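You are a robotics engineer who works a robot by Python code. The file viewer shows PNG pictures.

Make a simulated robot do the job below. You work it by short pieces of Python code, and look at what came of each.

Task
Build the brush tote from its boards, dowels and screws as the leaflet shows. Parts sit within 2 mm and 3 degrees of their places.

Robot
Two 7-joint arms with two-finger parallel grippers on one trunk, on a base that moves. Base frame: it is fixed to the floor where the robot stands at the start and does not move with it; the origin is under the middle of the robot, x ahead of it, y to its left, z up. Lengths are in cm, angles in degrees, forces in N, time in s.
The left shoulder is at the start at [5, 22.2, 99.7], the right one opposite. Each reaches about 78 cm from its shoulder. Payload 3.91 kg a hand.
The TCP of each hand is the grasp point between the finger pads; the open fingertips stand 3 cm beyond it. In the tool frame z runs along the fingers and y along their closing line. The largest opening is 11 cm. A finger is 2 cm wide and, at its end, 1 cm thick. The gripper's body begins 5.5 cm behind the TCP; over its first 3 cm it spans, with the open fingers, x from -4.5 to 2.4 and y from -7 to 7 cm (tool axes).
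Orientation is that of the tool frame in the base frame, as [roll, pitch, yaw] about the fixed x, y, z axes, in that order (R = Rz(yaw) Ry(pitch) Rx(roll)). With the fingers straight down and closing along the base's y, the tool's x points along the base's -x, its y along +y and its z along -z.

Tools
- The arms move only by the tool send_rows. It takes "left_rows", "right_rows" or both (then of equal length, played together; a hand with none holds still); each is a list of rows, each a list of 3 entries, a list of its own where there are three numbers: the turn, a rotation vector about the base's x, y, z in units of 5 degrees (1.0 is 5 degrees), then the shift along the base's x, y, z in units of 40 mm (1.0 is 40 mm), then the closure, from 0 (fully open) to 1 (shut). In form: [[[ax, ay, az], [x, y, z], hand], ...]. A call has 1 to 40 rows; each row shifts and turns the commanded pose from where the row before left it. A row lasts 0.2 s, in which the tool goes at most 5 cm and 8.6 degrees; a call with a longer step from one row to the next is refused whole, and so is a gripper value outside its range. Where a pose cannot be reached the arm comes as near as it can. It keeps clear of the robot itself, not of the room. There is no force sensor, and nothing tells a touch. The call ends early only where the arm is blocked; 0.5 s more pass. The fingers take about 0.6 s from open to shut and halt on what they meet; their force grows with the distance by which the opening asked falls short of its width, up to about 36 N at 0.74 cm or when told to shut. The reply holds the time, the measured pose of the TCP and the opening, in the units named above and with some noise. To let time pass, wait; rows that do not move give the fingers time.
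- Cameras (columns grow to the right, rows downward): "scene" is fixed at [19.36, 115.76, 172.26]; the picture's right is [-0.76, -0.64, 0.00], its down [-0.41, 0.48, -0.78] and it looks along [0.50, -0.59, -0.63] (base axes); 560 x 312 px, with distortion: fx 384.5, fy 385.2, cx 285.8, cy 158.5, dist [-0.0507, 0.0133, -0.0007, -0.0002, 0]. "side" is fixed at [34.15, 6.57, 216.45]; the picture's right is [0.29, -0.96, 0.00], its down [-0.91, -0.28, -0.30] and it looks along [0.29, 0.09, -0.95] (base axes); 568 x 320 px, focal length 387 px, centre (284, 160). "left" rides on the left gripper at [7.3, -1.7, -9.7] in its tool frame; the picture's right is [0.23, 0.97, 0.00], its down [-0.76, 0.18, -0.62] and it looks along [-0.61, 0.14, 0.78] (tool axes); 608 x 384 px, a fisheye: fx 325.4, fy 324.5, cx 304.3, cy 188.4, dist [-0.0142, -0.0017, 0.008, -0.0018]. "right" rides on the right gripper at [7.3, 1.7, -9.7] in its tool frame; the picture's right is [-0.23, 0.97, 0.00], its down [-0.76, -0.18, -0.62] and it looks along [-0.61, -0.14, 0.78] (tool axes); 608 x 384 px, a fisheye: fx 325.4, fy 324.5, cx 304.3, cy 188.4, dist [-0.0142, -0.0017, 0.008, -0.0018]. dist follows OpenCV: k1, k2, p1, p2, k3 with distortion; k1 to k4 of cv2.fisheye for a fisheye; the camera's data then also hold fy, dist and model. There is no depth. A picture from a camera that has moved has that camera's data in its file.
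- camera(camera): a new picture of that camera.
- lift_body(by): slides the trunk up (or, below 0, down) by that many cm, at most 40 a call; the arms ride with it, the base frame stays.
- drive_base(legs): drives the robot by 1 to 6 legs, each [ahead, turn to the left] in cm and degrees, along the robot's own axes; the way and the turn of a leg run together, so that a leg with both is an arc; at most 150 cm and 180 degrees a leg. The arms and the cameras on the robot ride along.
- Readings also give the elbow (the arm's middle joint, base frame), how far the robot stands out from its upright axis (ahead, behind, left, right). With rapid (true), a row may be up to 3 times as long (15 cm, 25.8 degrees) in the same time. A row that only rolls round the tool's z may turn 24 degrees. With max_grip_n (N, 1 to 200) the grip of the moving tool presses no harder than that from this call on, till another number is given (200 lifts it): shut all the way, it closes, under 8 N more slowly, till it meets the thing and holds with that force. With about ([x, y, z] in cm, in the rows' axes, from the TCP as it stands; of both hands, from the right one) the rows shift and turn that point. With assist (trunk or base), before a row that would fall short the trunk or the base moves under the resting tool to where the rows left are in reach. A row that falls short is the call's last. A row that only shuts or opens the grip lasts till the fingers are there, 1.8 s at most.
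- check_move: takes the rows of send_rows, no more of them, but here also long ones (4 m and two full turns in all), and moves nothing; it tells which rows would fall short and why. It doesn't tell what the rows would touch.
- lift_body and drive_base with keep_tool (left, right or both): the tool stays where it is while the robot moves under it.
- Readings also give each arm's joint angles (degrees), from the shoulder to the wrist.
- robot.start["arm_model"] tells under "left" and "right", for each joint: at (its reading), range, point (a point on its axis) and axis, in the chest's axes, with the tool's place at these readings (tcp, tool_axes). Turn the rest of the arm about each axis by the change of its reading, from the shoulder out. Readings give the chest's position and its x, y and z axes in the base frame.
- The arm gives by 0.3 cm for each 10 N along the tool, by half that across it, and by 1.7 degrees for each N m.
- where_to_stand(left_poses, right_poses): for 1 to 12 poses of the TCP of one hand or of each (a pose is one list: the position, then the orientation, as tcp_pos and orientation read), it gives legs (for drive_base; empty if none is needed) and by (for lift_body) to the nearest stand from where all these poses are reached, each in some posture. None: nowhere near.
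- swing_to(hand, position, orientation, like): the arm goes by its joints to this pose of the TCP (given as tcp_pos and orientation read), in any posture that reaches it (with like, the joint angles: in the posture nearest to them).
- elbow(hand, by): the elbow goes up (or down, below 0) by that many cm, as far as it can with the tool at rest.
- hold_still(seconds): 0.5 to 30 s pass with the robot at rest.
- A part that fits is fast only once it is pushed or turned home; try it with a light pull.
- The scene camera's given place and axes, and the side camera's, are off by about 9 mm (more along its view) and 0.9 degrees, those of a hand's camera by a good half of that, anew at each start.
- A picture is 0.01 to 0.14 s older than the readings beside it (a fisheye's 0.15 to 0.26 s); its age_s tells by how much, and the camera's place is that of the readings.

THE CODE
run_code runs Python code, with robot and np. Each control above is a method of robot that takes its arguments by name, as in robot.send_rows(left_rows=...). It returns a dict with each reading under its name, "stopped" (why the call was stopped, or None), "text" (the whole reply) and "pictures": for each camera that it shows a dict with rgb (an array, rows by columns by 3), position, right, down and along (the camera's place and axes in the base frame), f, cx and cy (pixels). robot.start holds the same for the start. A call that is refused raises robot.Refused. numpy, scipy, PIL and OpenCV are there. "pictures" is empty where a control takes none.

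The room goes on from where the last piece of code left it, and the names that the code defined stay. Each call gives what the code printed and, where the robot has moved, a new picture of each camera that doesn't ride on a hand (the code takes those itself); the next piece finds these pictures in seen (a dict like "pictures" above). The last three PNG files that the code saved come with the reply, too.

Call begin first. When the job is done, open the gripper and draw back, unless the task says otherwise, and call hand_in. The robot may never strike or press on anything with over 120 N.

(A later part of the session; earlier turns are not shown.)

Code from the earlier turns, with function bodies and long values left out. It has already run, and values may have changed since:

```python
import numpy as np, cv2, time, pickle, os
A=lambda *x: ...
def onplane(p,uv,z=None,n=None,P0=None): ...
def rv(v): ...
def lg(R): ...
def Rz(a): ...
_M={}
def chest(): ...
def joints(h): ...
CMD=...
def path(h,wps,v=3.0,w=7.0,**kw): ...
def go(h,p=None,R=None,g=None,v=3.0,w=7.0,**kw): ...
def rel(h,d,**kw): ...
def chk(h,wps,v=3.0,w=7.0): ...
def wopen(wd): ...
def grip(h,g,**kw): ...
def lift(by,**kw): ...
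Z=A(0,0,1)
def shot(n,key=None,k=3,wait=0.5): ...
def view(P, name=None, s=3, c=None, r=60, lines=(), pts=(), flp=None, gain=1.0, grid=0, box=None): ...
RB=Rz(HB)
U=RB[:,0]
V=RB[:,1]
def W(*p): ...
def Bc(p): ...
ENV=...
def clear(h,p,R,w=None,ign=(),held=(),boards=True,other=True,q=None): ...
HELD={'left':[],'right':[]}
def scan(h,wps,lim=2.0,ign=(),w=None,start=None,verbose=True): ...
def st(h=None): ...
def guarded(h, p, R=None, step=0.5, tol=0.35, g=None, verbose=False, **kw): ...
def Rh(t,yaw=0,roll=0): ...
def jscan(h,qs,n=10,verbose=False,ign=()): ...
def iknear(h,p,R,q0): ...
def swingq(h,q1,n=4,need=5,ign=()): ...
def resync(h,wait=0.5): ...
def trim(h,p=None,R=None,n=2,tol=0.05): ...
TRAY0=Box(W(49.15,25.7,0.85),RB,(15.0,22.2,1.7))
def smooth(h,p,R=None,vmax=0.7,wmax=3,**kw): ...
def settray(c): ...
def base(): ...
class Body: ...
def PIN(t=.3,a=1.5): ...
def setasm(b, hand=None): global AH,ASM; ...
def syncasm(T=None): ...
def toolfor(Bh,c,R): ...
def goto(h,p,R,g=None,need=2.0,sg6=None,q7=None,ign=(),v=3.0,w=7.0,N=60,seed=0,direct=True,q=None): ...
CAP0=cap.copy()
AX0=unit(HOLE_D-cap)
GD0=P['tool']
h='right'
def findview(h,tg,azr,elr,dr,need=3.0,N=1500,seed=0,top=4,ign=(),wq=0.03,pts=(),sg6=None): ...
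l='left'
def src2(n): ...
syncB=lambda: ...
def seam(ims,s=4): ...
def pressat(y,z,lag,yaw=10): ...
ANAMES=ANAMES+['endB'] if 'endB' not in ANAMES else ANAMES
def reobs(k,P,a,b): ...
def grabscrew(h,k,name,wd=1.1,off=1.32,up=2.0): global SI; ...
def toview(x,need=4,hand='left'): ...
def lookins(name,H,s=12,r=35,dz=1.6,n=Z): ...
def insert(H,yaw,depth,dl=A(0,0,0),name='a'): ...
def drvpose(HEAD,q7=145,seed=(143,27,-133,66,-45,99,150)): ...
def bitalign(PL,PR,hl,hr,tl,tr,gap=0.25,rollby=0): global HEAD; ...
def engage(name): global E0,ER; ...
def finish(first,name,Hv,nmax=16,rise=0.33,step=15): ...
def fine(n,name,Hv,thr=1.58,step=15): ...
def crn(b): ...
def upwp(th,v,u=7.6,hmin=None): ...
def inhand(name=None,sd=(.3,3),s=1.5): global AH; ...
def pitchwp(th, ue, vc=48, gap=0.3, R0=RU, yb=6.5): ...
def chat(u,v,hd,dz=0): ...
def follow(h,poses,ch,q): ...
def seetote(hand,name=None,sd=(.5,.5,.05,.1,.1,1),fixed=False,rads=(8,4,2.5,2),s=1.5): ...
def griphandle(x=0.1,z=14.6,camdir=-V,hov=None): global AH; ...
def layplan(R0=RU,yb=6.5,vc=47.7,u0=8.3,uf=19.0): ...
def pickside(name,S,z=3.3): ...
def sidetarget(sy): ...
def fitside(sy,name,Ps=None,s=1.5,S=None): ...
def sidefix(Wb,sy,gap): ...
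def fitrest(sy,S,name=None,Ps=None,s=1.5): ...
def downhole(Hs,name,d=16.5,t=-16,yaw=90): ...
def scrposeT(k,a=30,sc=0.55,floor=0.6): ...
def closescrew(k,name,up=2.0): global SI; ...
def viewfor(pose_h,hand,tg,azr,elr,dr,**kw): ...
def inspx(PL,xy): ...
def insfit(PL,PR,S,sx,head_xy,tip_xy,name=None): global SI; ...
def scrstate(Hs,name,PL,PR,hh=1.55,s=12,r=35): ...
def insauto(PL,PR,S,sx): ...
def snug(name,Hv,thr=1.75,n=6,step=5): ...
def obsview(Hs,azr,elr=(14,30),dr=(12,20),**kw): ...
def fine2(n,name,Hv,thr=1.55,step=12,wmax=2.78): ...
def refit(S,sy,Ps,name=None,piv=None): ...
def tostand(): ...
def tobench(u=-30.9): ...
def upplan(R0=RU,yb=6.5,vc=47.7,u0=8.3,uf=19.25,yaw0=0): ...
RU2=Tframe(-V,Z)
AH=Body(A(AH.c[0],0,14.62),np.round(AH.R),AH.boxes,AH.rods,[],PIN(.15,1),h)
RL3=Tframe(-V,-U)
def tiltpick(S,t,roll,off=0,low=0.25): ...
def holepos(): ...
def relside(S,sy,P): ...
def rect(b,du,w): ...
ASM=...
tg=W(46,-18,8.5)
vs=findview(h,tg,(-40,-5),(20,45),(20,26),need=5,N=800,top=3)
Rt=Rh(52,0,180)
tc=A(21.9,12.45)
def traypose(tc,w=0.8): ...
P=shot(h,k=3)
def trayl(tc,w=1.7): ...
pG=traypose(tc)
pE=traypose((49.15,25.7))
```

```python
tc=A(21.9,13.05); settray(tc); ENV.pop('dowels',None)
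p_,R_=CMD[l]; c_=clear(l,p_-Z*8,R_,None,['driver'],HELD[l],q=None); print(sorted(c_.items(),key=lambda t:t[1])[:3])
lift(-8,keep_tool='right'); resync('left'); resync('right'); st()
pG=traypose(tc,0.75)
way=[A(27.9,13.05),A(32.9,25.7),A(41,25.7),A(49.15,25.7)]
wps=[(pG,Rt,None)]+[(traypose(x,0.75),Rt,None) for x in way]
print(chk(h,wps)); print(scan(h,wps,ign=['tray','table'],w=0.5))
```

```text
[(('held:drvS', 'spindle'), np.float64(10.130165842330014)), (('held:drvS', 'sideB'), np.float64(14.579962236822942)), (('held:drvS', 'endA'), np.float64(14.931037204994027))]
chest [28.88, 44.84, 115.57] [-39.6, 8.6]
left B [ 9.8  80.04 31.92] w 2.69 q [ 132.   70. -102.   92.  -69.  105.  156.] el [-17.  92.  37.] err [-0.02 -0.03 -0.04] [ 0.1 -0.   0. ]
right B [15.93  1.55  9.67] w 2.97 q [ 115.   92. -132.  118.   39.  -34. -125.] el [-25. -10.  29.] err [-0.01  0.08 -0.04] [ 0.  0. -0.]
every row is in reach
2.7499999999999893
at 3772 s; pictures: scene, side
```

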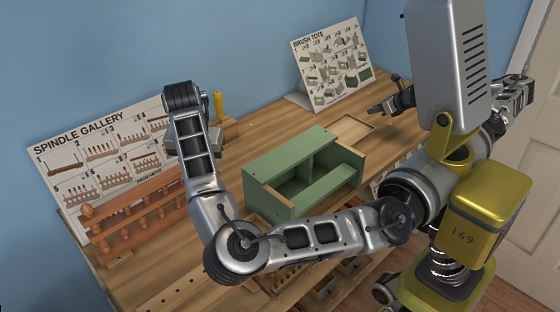

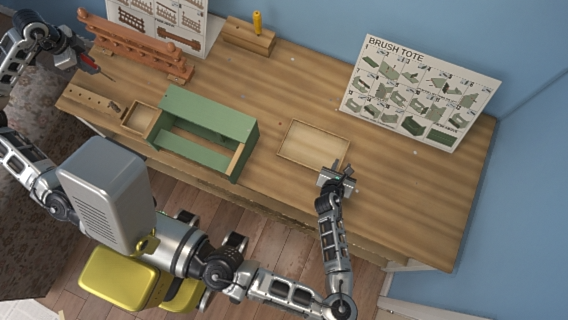

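```python
print(src2('guarded')); print(src2('grip'))
pG=traypose(tc,0.8)
go(h,pG+Z*2,Rt,v=1.5); trim(h,pG+Z*2,Rt); ok=guarded(h,pG,Rt,step=0.5); print(ok); st(h)
P=shot(h,k=2); view(P,'w34',2.5,lines=trayl(tc,1.45))
```

```text
lib10.py: def guarded(h,p,R=None,step=0.5,tol=0.35,g=None,verbose=False,**kw):
    # go to p in steps; stop when the lag along the way passes tol. returns True if p was reached
    p0,R0=CMD[h]; R=R0 if R is None else R; d=A(p)-p0; L=np.linalg.norm(d); u=d/max(L,1e-9); n=int(max(1,np.ceil(L/step-1e-6))); e0=perr(h); r=lg(R@R0.T); log=[]
    for i in range(1,n+1):
        go(h,p0+d*i/n,rv(r*i/n)@R0,g,v=1.0,**kw); lag=-(perr(h)-e0)@u; log.append(round(lag,2))
        if lag>tol:
            print('  contact: step %d/%d lag'%(i,n),[float(x) for x in log]); return False
    if verbose: print('  lag',[float(x) for x in log])
    return True

lib4.py: def grip(h,g,**kw): return send({h:[[[0,0,0],[0,0,0],float(g)]]},**kw)

True
right B [15.84  2.25  3.35] w 2.97 q [ 105.   85. -135.  115.   17.  -29. -101.] el [-22. -10.  29.] err [-0.11  0.1  -0.08] [0.2 0.1 0.2]
at 3778 s; pictures: scene, side, w34.png
```

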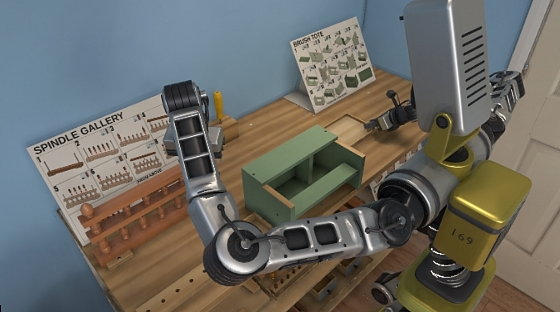

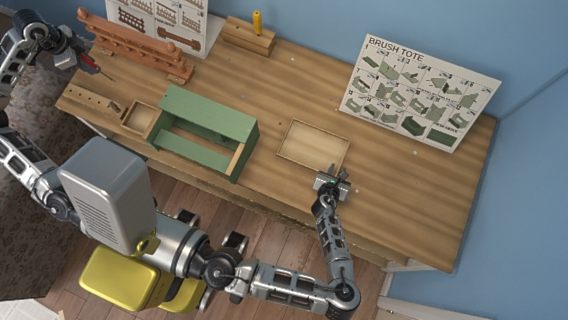

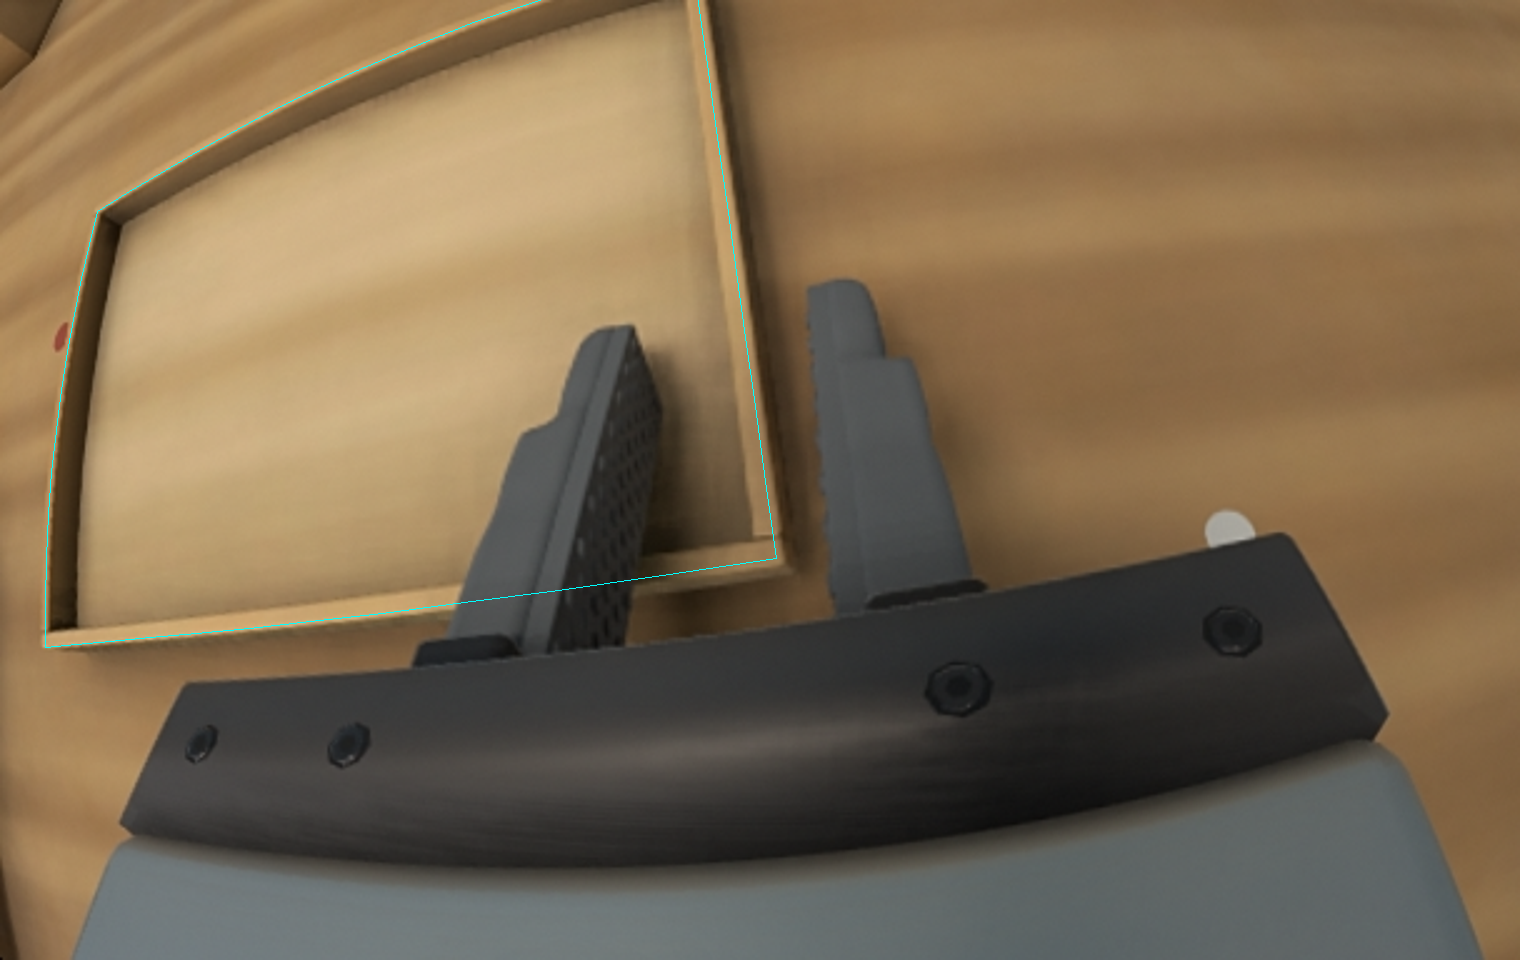

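```python
grip(h,1.0,max_grip_n=20); robot.hold_still(seconds=0.5); st(h)
off=CMD[h][0]-pG
for x in way[:2]:
    assert 'every row' in chk(h,[(traypose(x,0.8)+off,Rt,None)])
    smooth(h,traypose(x,0.8)+off,vmax=0.7); st(h)
P=shot(h,k=2); view(P,'w35',2.5,lines=trayl(way[1],1.45))
```

```text
right B [15.86  2.24  3.33] w 0.43 q [ 105.   85. -135.  115.   17.  -29. -101.] el [-21. -10.  29.] err [-0.09  0.09 -0.1 ] [0.1 0.1 0. ]
right B [21.76  2.38  3.35] w 0.43 q [  98.   75. -126.  103.   25.  -26. -104.] el [-16.  -8.  29.] err [-0.19  0.23 -0.08] [-0.   0.2  0. ]
right B [26.91 14.71  3.33] w 0.43 q [  92.   54. -118.  101.   25.  -42.  -92.] el [-7. -3. 27.] err [-0.04 -0.09 -0.1 ] [ 0.1 -0.  -0.1]
at 3790 s; pictures: scene, side, w35.png
```

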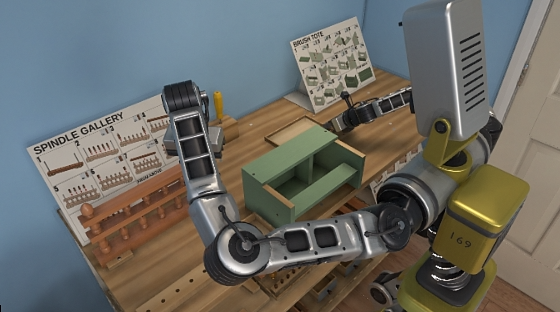

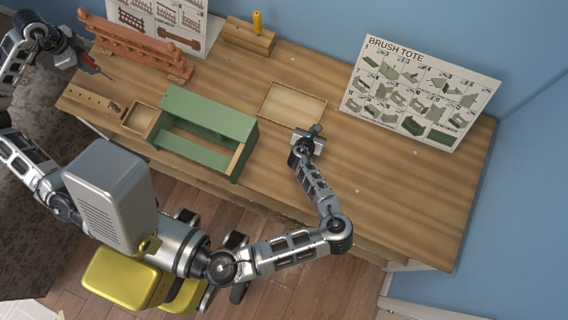

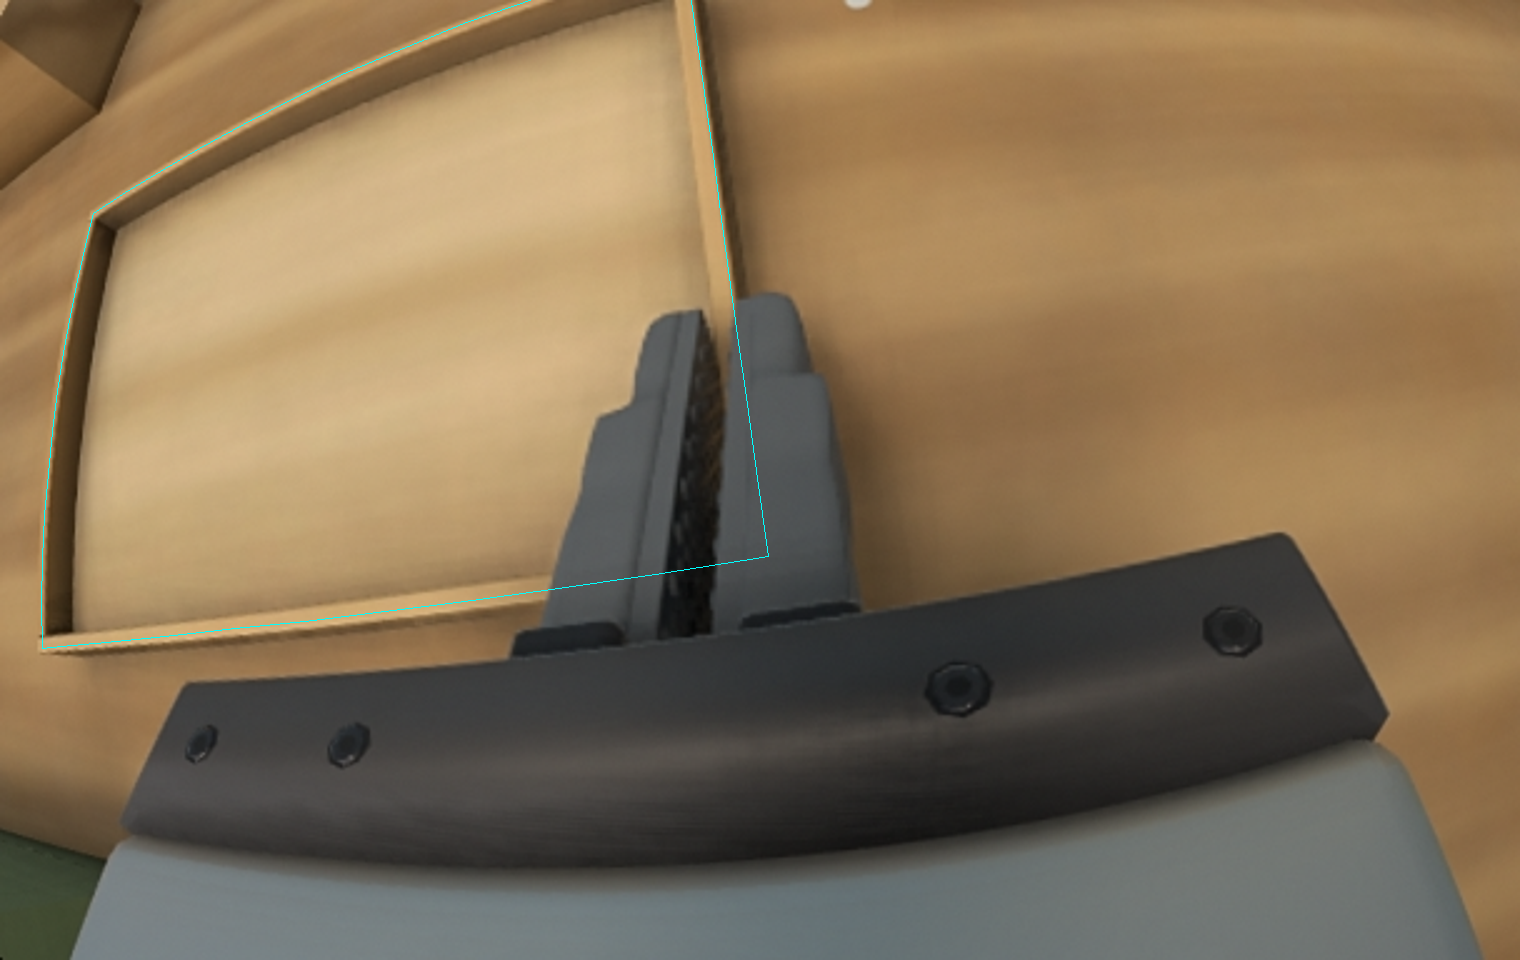

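```python
for x in [A(41,25.7),A(49.05,25.7)]:
    assert 'every row' in chk(h,[(traypose(x,0.8)+off,Rt,None)])
    smooth(h,traypose(x,0.8)+off,vmax=0.7); st(h)
grip(h,wopen(1.2),max_grip_n=200); grip(h,wopen(2.5)); settray((49.05,25.7)); ENV.pop('dowels',None)
rel(h,Z*2.5-U*0.5,v=1); rel(h,Z*3-U*8,v=2)
P=shot(h,k=2); view(P,'w36',2.5,lines=trayl((49.15,25.7),1.45))
```

```text
right B [35.01 14.7   3.39] w 0.43 q [  92.   42. -119.   78.   38.  -31. -101.] el [-3.  1. 28.] err [-0.04 -0.1  -0.04] [0.1 0.2 0. ]
right B [43.07 14.79  3.34] w 0.43 q [  88.   25. -122.   45.   73.  -20. -132.] el [ 2.  9. 26.] err [-0.03 -0.01 -0.09] [0.1 0.3 0. ]
at 3802 s; pictures: scene, side, w36.png
```

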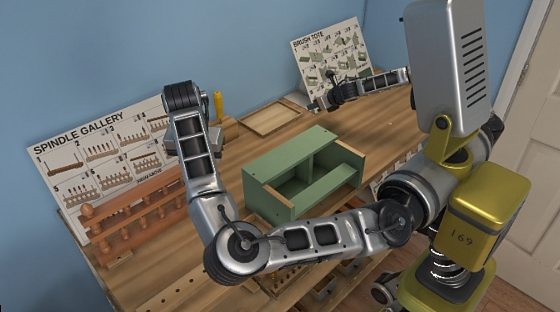

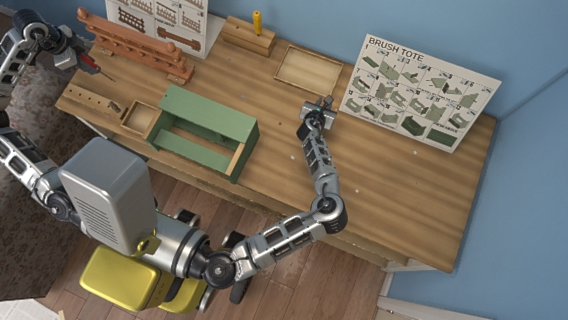

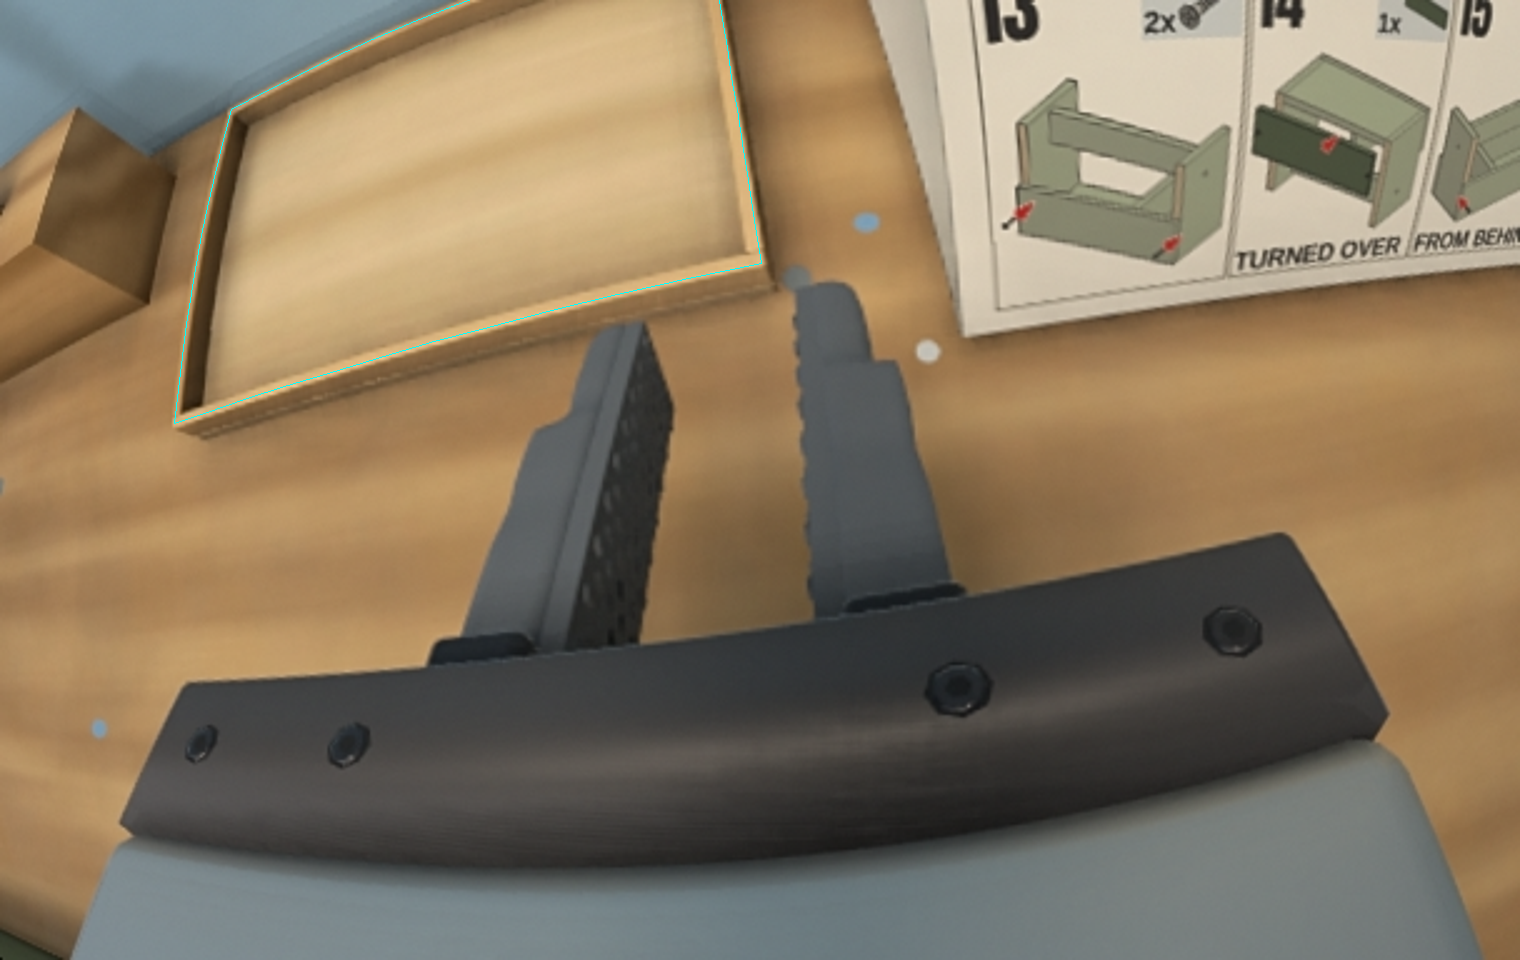

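```python
rel(h,Z*8-U*6)
lift(8.5); resync('left'); resync('right')
goto(h,W(8,20,32),Rt,g=0,need=4); st()
tostand()
```

```text
chest [29.03, 44.92, 123.5] [-47.6, 0.6]
Traceback (most recent call last):
  File "code504", line 3, in <module>
    goto(h,W(8,20,32),Rt,g=0,need=4); st()
    ~~~~^^^^^^^^^^^^^^^^^^^^^^^^^^^^
Halt: no ik
at 3806 s; pictures: scene, side
```

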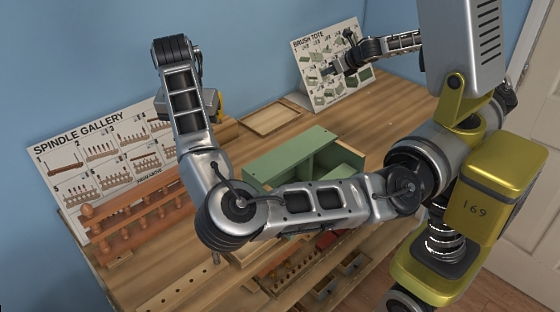

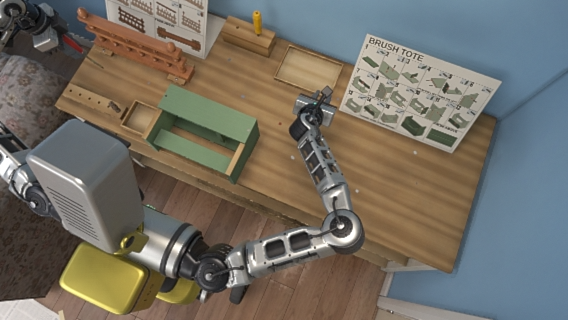

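```python
goto(h,W(10,18,30),Rh(45,70,180),g=wopen(5),need=4); st()
tostand()
```

```text
left B [ 9.77 80.05 40.43] w 2.67 q [ 132.   70. -102.   92.  -69.  106.  156.] el [-17.  91.  45.] err [-0.02  0.04 -0.01] [0.1 0.1 0.1]
right B [10.   18.04 30.08] w 5.02 q [ 99.  81. -88. 115. 123. -63. 141.] el [-19.  -9.  39.] err [0.   0.04 0.08] [-0.1  0.2 -0.4]
(np.float64(13.0), 'right', ('fing', 'endB'), (-50, 42, 17))
base [9.94, 46.86, -5.6] [46.0, 29.3, 55.5, 57.4]
base [10.08, 46.87, 19.2] [45.9, 29.3, 55.5, 57.4]
(array([-49.98,  41.94]), np.float64(24.997009860545027))
left B [-28.88  93.46  40.46] w 2.67 q [ 132.   70. -102.   92.  -69.  106.  156.] el [-58.  93.  46.] err [-0.01 -0.03  0.09] [ 0.  -0.   0.1]
right B [-2.86 37.25 30.04] w 5.02 q [ 99.  81. -88. 115. 123. -63. 140.] el [-18.   0.  39.] err [-0.08 -0.04 -0.02] [-0.1 -0.1 -0.1]
at 3821 s; pictures: scene, side
```

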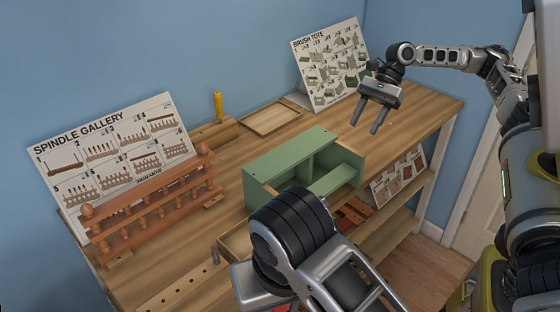

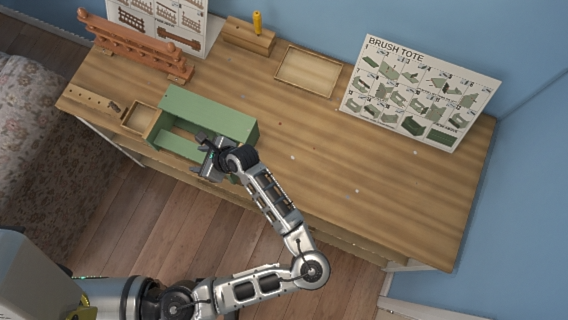

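```python
print(src2('iknear')); print(src2('jscan')); print(src2('holdasm')); print(src2('syncasm'))
Rg=np.array([-V,np.cross(U,-V),U]).T; pF=ASM.pt((0,0,14.6)); print(Bc(pF))
pre=(pF-U*11+Z*13, Rz(28)@rv(22*V)@Rg)
r=iknear(h,*pre,A(74,44,-104,141,-3,-95,9)); print(r)
```

```text
lib11.py: def iknear(h,p,R,q0):
    c,C=chest(); q,ep,er=ik(h,C.T@(A(p)-c),C.T@R,A(q0),iters=100)
    if ep>0.1 or er>0.3: print('ik miss',ep,er)
    return q

lib11.py: def jscan(h,qs,n=10,verbose=False,ign=()):
    q0=joints(h); dmin=(99,None)
    for q1 in qs:
        for s in np.linspace(0,1,n+1)[1:]:
            q=q0+(A(q1)-q0)*s; p,R,pts=fkw(h,q); c=clear(h,p,R,None,ign,HELD[h],q=q); k=min(c,key=c.get) if c else None; d=c[k] if c else 99
            if d<dmin[0]: dmin=(round(d,1),k)
            if verbose: print('  ',Bc(p).round(0),(R[:,2]@RB).round(1),'el',Bc(pts[3]).round(0),k,round(d,1))
        q0=A(q1)
    return dmin

lib22.py: def holdasm(h,T=None,sd=None):
    global AH
    p,R=pose(h) if T is None else T
    AH=Body(R.T@(ASM.c-p),R.T@ASM.R,ASM.boxes,ASM.rods,ASM.holes,PIN(.15,1) if sd is None else sd,h); HELD[h]=[(n,b) for n,b in zip(ANAMES,AH.wb())]

lib22.py: def syncasm(T=None):
    h=AH.hand; HELD[h]=[(n,b) for n,b in zip(ANAMES,AH.wb())]; setasm(AH.world({h:CMD[h] if T is None else T}))

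[ 3.68 47.77  7.7 ]
ik miss 0.15440883616060078 0.14681280002222005
[  74.87   45.46 -102.98  142.     -2.87  -93.58    7.65]
at 3821 s; pictures: none, as the robot has not moved
```

```python
pre=(pF-U*10+Z*13, Rz(28)@rv(22*V)@Rg)
q1=iknear(h,*pre,A(74,44,-104,141,-3,-95,9)); print(q1, _M[h]['rng'].T)
print(jscan(h,[q1],verbose=True))
```

```text
[  76.09   46.87 -103.24  141.1    -2.04  -90.96    7.76] [[ -66.  -23. -147.    2. -164. -115. -172.]
 [ 170.  147.  147.  144.  164.  115.  172.]]
   [-3. 37. 26.] [-0.   0.6 -0.8] el [-16.   2.  39.] ('fing', 'endB') 9.6
   [-3. 37. 22.] [ 0.   0.4 -0.9] el [-15.   3.  38.] ('fing', 'endB') 5.5
   [-3. 37. 20.] [ 0.1  0.3 -0.9] el [-14.   4.  38.] ('fing', 'endB') 2.3
   [-2. 37. 18.] [ 0.3  0.2 -0.9] el [-13.   5.  38.] ('fing', 'endB') 0.7
   [-2. 38. 17.] [ 0.4  0.1 -0.9] el [-12.   7.  37.] ('fing', 'endB') 1.0
   [-2. 39. 16.] [ 0.5  0.1 -0.8] el [-11.   8.  36.] ('fing', 'endB') 2.6
   [-2. 41. 17.] [ 0.6  0.2 -0.8] el [-10.  10.  35.] ('fing', 'handle') 4.7
   [-3. 43. 17.] [ 0.7  0.2 -0.6] el [-9. 11. 34.] ('fing', 'handle') 5.3
   [-4. 46. 19.] [ 0.8  0.3 -0.5] el [-9. 13. 33.] ('fing', 'handle') 6.8
   [-6. 48. 21.] [ 0.8  0.4 -0.4] el [-8. 14. 32.] ('fing', 'handle') 9.2
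(np.float64(0.7), ('fing', 'endB'))
at 3821 s; pictures: none, as the robot has not moved
```

```python
p0,R0=CMD[h]
qa=iknear(h,p0+Z*10,R0,joints(h))
pre2=(pF-U*8+Z*22, Rz(28)@rv(30*V)@Rg); qb=iknear(h,*pre2,q1); print(qa,qb)
print(jscan(h,[qa,qb,q1],n=6,verbose=True))
print(chk(h,[(p0+Z*10,R0,None)]))
```

```text
[109.29  74.95 -81.14 107.56 127.69 -76.13 148.86] [ 91.44  49.88 -87.65 140.37  33.31 -88.62  -2.51]
   [-3. 37. 32.] [-0.1  0.7 -0.7] el [-17.   1.  39.] ('fing', 'endB') 15.6
   [-2. 37. 33.] [-0.1  0.7 -0.7] el [-17.   1.  40.] ('fing', 'endB') 17.1
   [-2. 37. 35.] [-0.1  0.7 -0.7] el [-17.   1.  40.] ('fing', 'endB') 18.8
   [-2. 37. 37.] [-0.1  0.7 -0.7] el [-16.   2.  40.] ('fing', 'endB') 20.4
   [-3. 37. 38.] [-0.1  0.7 -0.7] el [-16.   2.  41.] ('fing', 'endB') 22.0
   [-3. 37. 40.] [-0.1  0.7 -0.7] el [-16.   2.  41.] ('fing', 'endB') 23.6
   [-2. 38. 35.] [ 0.1  0.5 -0.9] el [-14.   4.  41.] ('fing', 'endB') 17.4
   [-2. 39. 31.] [ 0.2  0.4 -0.9] el [-13.   5.  41.] ('fing', 'endB') 13.5
   [-1. 41. 29.] [ 0.4  0.3 -0.9] el [-11.   7.  41.] ('fing', 'endB') 12.1
   [-1. 43. 28.] [ 0.5  0.2 -0.8] el [-10.   9.  40.] ('fing', 'sideB') 13.4
   [-2. 45. 28.] [ 0.7  0.3 -0.7] el [-9. 11. 39.] ('fing', 'sideB') 15.0
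   [-4. 48. 30.] [ 0.8  0.4 -0.5] el [-8. 13. 38.] ('fing', 'sideB') 16.5
   [-4. 48. 28.] [ 0.8  0.4 -0.5] el [-8. 13. 37.] ('fing', 'sideB') 15.4
   [-4. 48. 26.] [ 0.8  0.4 -0.5] el [-8. 14. 36.] ('fing', 'handle') 13.9
   [-5. 48. 25.] [ 0.8  0.4 -0.4] el [-8. 14. 35.] ('fing', 'handle') 12.5
   [-5. 48. 23.] [ 0.8  0.4 -0.4] el [-8. 14. 34.] ('fing', 'handle') 11.2
   [-6. 48. 22.] [ 0.8  0.4 -0.4] el [-8. 14. 33.] ('fing', 'handle') 10.1
   [-6. 48. 21.] [ 0.8  0.4 -0.4] el [-8. 14. 32.] ('fing', 'handle') 9.2
(np.float64(9.2), ('fing', 'handle'))
every row is in reach
at 3821 s; pictures: scene, side
```

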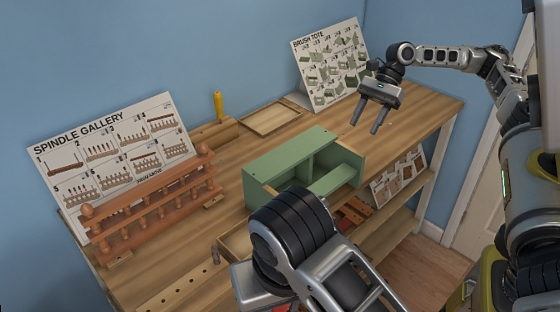

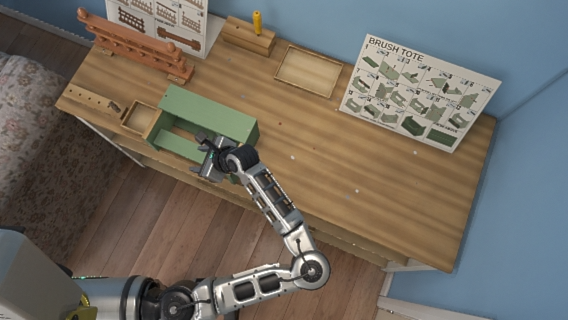

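```python
rel(h,Z*10); swingq(h,qb,n=5); st(h); swingq(h,q1,n=2); st(h)
w1=[(pF-U*9.5,Rz(28)@Rg,None)]
print(chk(h,w1),scan(h,w1))
```

```text
swung (np.float64(12.0), ('fing', 'endB')) [ 90.  50. -85. 140.  34. -89.  -4.] asked [ 91.  50. -88. 140.  33. -89.  -3.]
right B [-4.48 47.64 30.48] w 5.02 q [ 90.  50. -85. 140.  34. -89.  -4.] el [-8. 13. 38.] err [-0.18 -0.02  0.41] [0.  0.1 0.2]
t: 3833.6
left_tcp_pos: [36.2, 95.93, 126.65]
left_orientation: [179.8, 11.9, 149.4]
left_grip_width: 2.67
left_joint angles: [131.6, 70.0, -101.8, 91.9, -69.1, 105.8, 156.2]
left_elbow: [7.06, 98.08, 131.79]
right_tcp_pos: [53.93, 48.1, 107.65]
right_orientation: [-111.8, -0.1, -67.8]
right_grip_width: 5.02
right_joint angles: [73.9, 47.3, -99.6, 141.7, -1.7, -91.2, 5.2]
right_elbow: [48.27, 14.7
 swung (np.float64(9.6), ('fing', 'handle')) [  74.   47. -100.  142.   -2.  -91.    5.] asked [  76.   47. -103.  141.   -2.  -91.    8.]
right B [-6.41 47.69 21.65] w 5.02 q [  74.   47. -100.  142.   -2.  -91.    5.] el [-9. 14. 32.] err [0. 0. 0.] [0. 0. 0.]
every row is in reach 3.06683780780131
at 3834 s; pictures: scene, side
```

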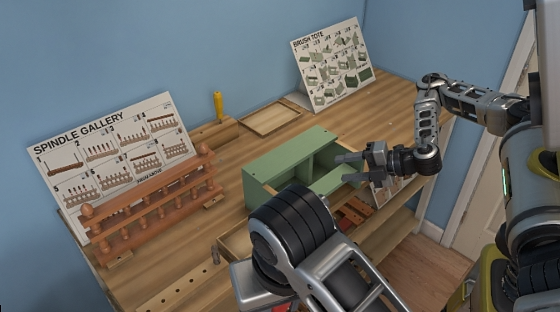

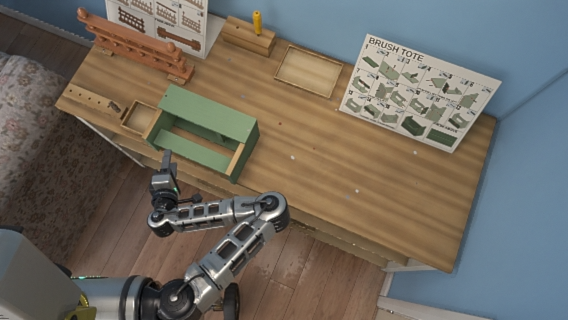

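```python
path(h,w1,2,5); st(h)
b_,Q=seetote(h,'w37',s=2.5)
```

```text
right B [-5.78 47.74  7.74] w 5.02 q [  53.   39. -115.  112.  -51.  -90.   27.] el [-11.  16.  22.] err [ 0.05 -0.03  0.04] [-0.   0.1  0.3]
  body 0 d [ 0.1   0.15  0.    0.01 -0.    0.32] sd [0.06 0.07 0.04 0.07 0.06 0.2 ] n [326]
  pics [array([-0.  , -0.  , -0.  , -0.  ,  0.01, -0.  ])] score 118
tote [18.37 47.8   7.7 ] turn [ 0.01 -0.    0.32]
at 3836 s; pictures: scene, side, w37.png
```

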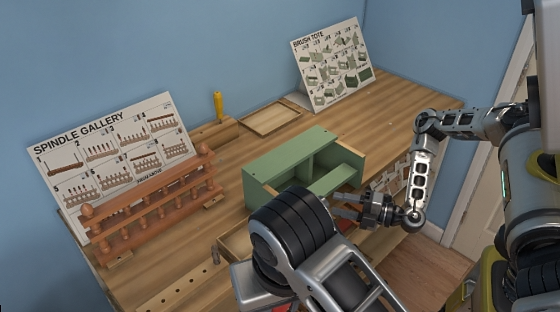

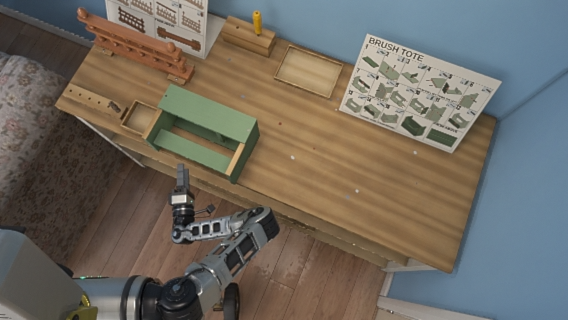

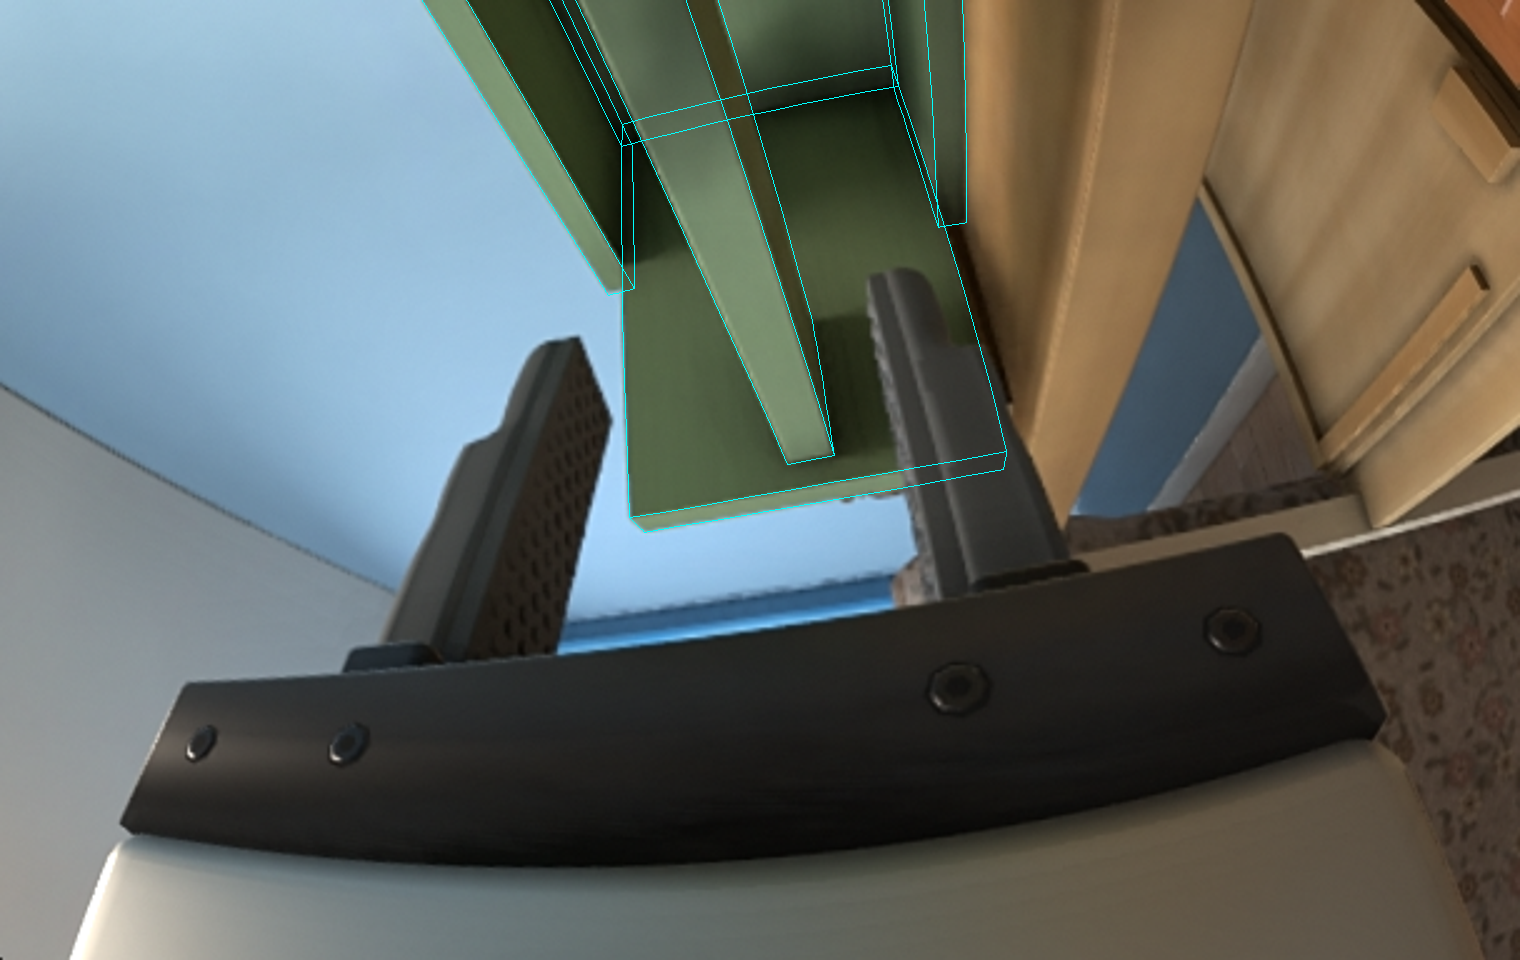

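```python
setasm(Body(b_.c,b_.R,ASM.boxes,ASM.rods,[],PIN(.3,1))); pF=ASM.pt((0,0,14.6))
w1=[(pF-U*4,Rz(10)@Rg,None)]; assert 'every row' in chk(h,w1); print(scan(h,w1)); path(h,w1,1.5,4)
griphandle(x=0); st(h)
print(AH.c,AH.R, RU2.T@RB, Bc(ASM.c), lg(ASM.R@RL3.T))
```

```text
near: fing/handle 1.7@0
1.7094374668460992
  near: fing/handle 1.7@0
w 1.58 [ 0.05  0.   14.57] [0.08 0.15 0.12]
right B [ 3.83 48.    7.82] w 1.58 q [  52.   27. -100.   92.  -34. -101.   24.] el [-12.  22.  21.] err [0.06 0.16 0.12] [-0.1 -0.6 -0.1]
[ 0.05  0.   14.57] [[ 1.    0.    0.  ]
 [ 0.   -1.   -0.01]
 [ 0.    0.01 -1.  ]] [[-0. -1.  0.]
 [ 1.  0.  0.]
 [ 0.  0.  1.]] [18.36 47.81  8.  ] [-0.   -0.01 -0.14]
at 3846 s; pictures: scene, side
```

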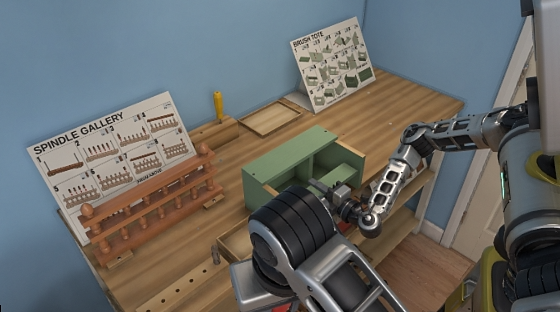

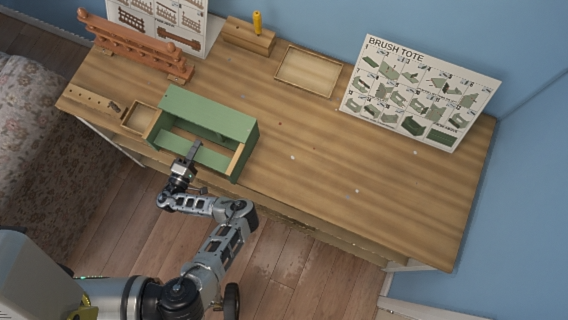

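```python
AH.R=np.diag([1.,-1,-1]); AH.c=A(0.05,0,14.6); syncasm()
print(Bc(ASM.c))
up=upplan(R0=RU2,yb=7.7,vc=Bc(ASM.c)[1],u0=10.5,uf=Bc(ASM.c)[0]+0.8,yaw0=-0.14)
for p,R,_ in up[::2]: print(Bc(p),(R[:,2]@RB).round(2))
print(Bc(CMD[h][0])); print(chk(h,up)); print(scan(h,up,ign=['table']+ANAMES))
```

```text
[18.37 47.75  7.7 ]
[ 3.77 47.84  7.8 ] [ 1. -0. -0.]
[ 6.28 47.84 11.77] [ 0.97 -0.   -0.26]
[ 9.68 47.82 15.07] [ 0.87 -0.   -0.5 ]
[10.5  47.8  17.53] [ 0.71 -0.   -0.71]
[10.5  47.8  18.49] [ 0.5   0.   -0.87]
[10.5  47.8  18.27] [ 0.26  0.   -0.97]
[10.5 47.8 16.9] [ 0.  0. -1.]
[ 3.77 47.84  7.7 ]
every row is in reach
  near: held:endA/tray2 1.6@0, held:sideA/tray2 1.6@0
1.6033346450161403
at 3846 s; pictures: scene, side
```

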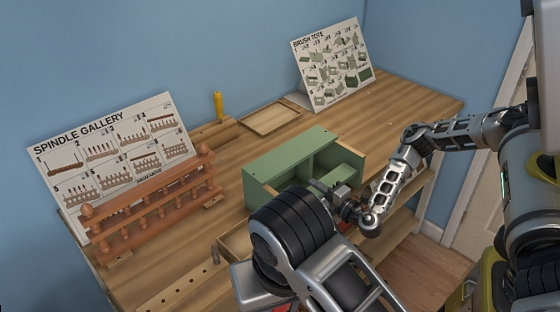

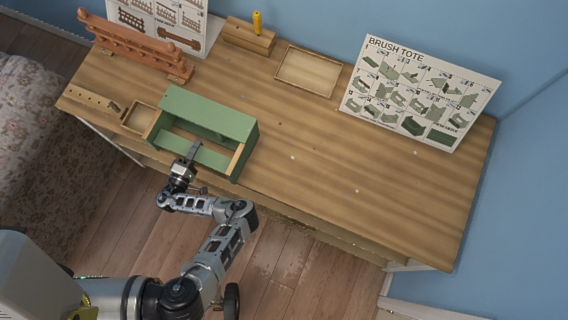

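```python
path(h,up[:7],0.7,2.5); st(h)
a,b,P=inhand('w38',s=2)
print(Bc(b.c))
```

```text
right B [10.62 47.97 17.27] w 1.58 q [ 69.  36. -73.  97.  31. -90.  -9.] el [-8. 20. 29.] err [ 0.12  0.17 -0.26] [-0.   2.1  0.2]
  body 0 d [-0.09  0.13  0.07 -0.54 -1.28 -0.6 ] sd [0.03 0.01 0.02 0.03 0.17 0.07] n [153]
  pics [array([ 0., -0., -0.,  0., -0.,  0.])] score 45
in-hand d [-0.09  0.13  0.07] [-0.54 -1.28 -0.6 ]
[20.42 48.02  6.43]
at 3852 s; pictures: scene, side, w38.png
```

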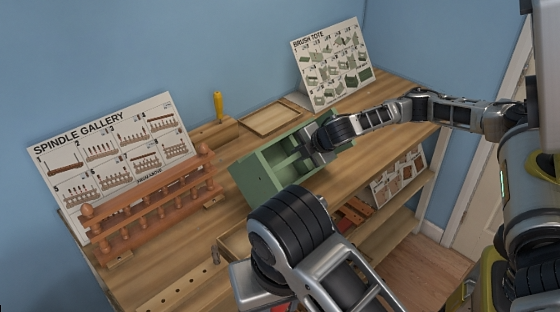

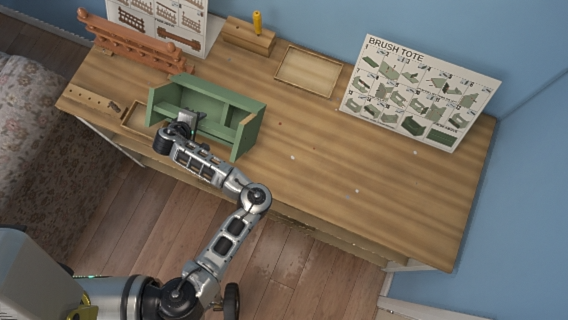

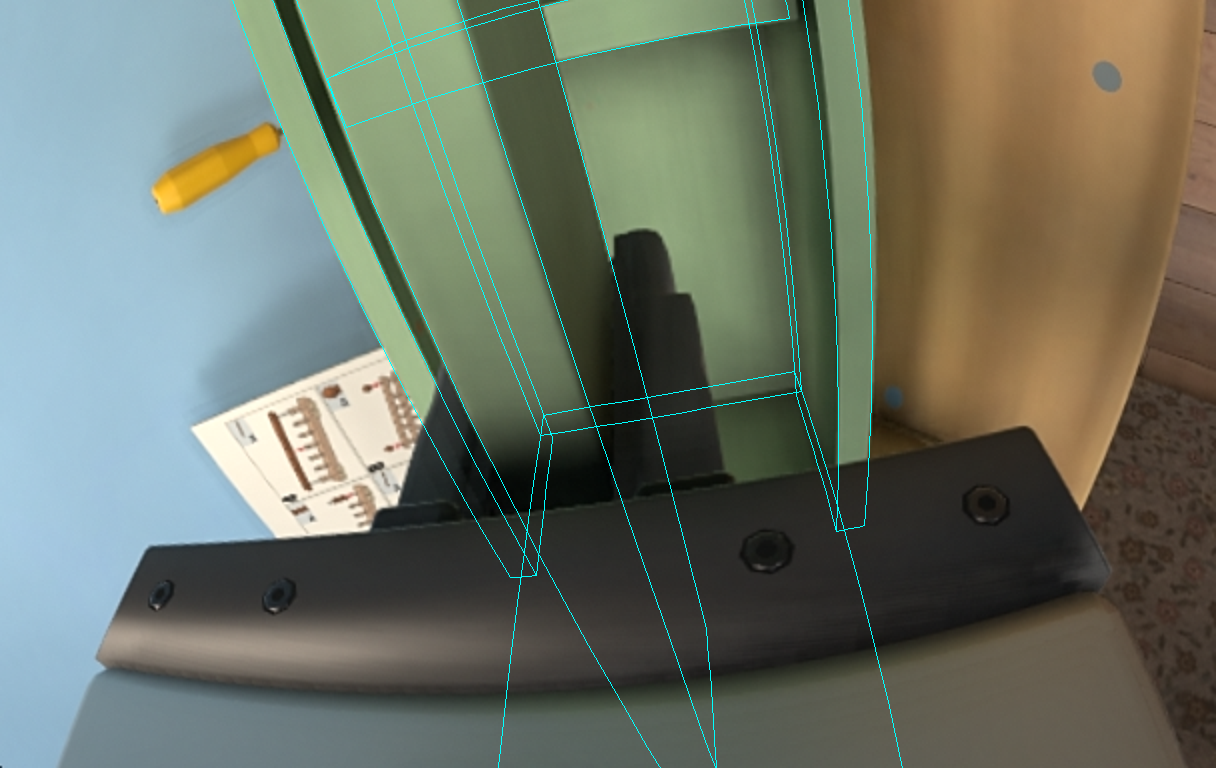

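```python
path(h,up[7:],0.7,2.5); st(h)
a,b,P=inhand('w39',s=2); print(Bc(b.c),lg(b.R@RU2.T)@RB)
syncasm()
ct=W(14,11,0.8); pF,RF=toolfor(AH,ct,RU2)
p0=CMD[h][0]
wc=[(p0+Z*1.0,RF,None),(pF+Z*2.5,RF,None),(pF,RF,None)]
print(chk(h,wc)); print(scan(h,wc,ign=['table']+ANAMES))
```

```text
right B [10.64 48.09 16.71] w 1.58 q [  75.   25.  -62.   61.   67. -101.  -34.] el [-7. 26. 31.] err [ 0.14  0.28 -0.19] [-0.3  0.2  0.2]
  body 0 d [ 0.17  0.12 -0.1   0.34  0.25  0.07] sd [0.02 0.01 0.01 0.12 0.16 0.06] n [160]
  pics [array([-0.,  0., -0., -0., -0., -0.])] score 56
in-hand d [ 0.17  0.12 -0.1 ] [0.34 0.25 0.07]
[10.39 47.7   2.18] [-0.36 -0.05  0.25]
every row is in reach
  near: held:sideA/tray2 1.6@0, held:endA/tray2 1.6@0
1.6451759354940396
at 3856 s; pictures: scene, side, w39.png
```

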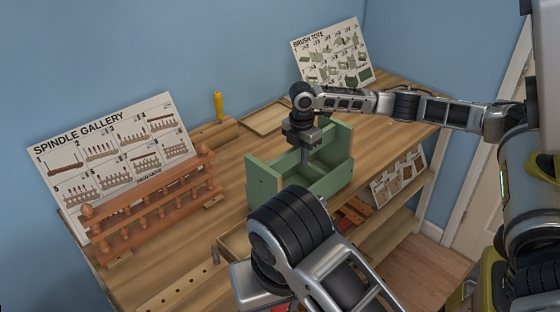

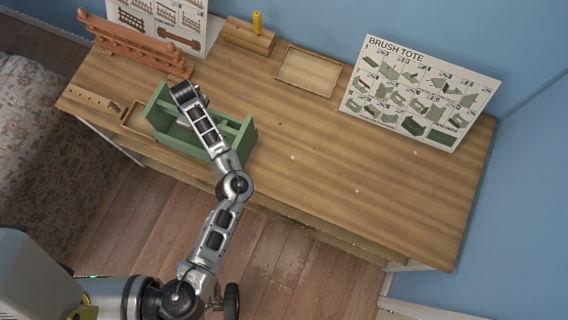

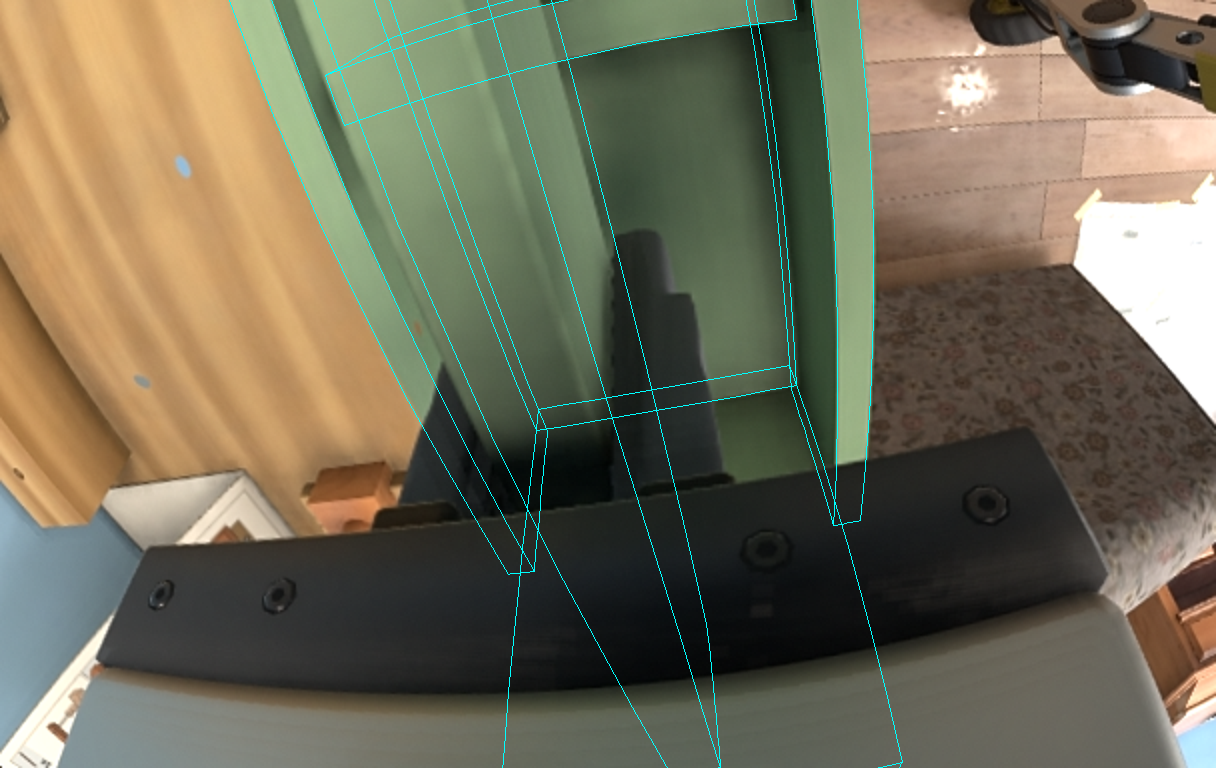

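```python
pa=p0+Z*1.0; pb=pF+Z*2.5
smooth(h,pa,RF,vmax=0.5)
for s in (1/3,2/3,1):
    tg=pa+(pb-pa)*s; assert 'every row' in chk(h,[(tg,RF,None)]); smooth(h,tg,RF,vmax=1.0); syncasm(); st(h)
a,b,P=inhand(); print(Bc(b.c),lg(b.R@RU2.T)@RB)
```

```text
right B [11.61 35.62 17.67] w 1.58 q [  70.   44.  -58.   74.   71. -103.  -41.] el [-8. 16. 31.] err [-0.06  0.07 -0.23] [-0.   0.3  0.3]
right B [12.89 23.46 17.71] w 1.58 q [  66.   59.  -54.   75.   74. -101.  -54.] el [-11.   8.  32.] err [ 0.05  0.15 -0.19] [-0.   0.3  0.3]
right B [14.02 11.12 17.61] w 1.58 q [ 64.  68. -52.  65.  75. -98. -73.] el [-14.   5.  33.] err [ 0.02  0.07 -0.29] [-0.   0.3  0.3]
  body 0 d [ 0.18  0.11 -0.09  0.4   0.38  0.1 ] sd [0.02 0.01 0.01 0.11 0.15 0.06] n [151]
  pics [array([ 0., -0.,  0.,  0., -0., -0.])] score 57
in-hand d [ 0.18  0.11 -0.09] [0.4  0.38 0.1 ]
[13.86 10.87  3.09] [-0.36 -0.06  0.23]
at 3871 s; pictures: scene, side
```

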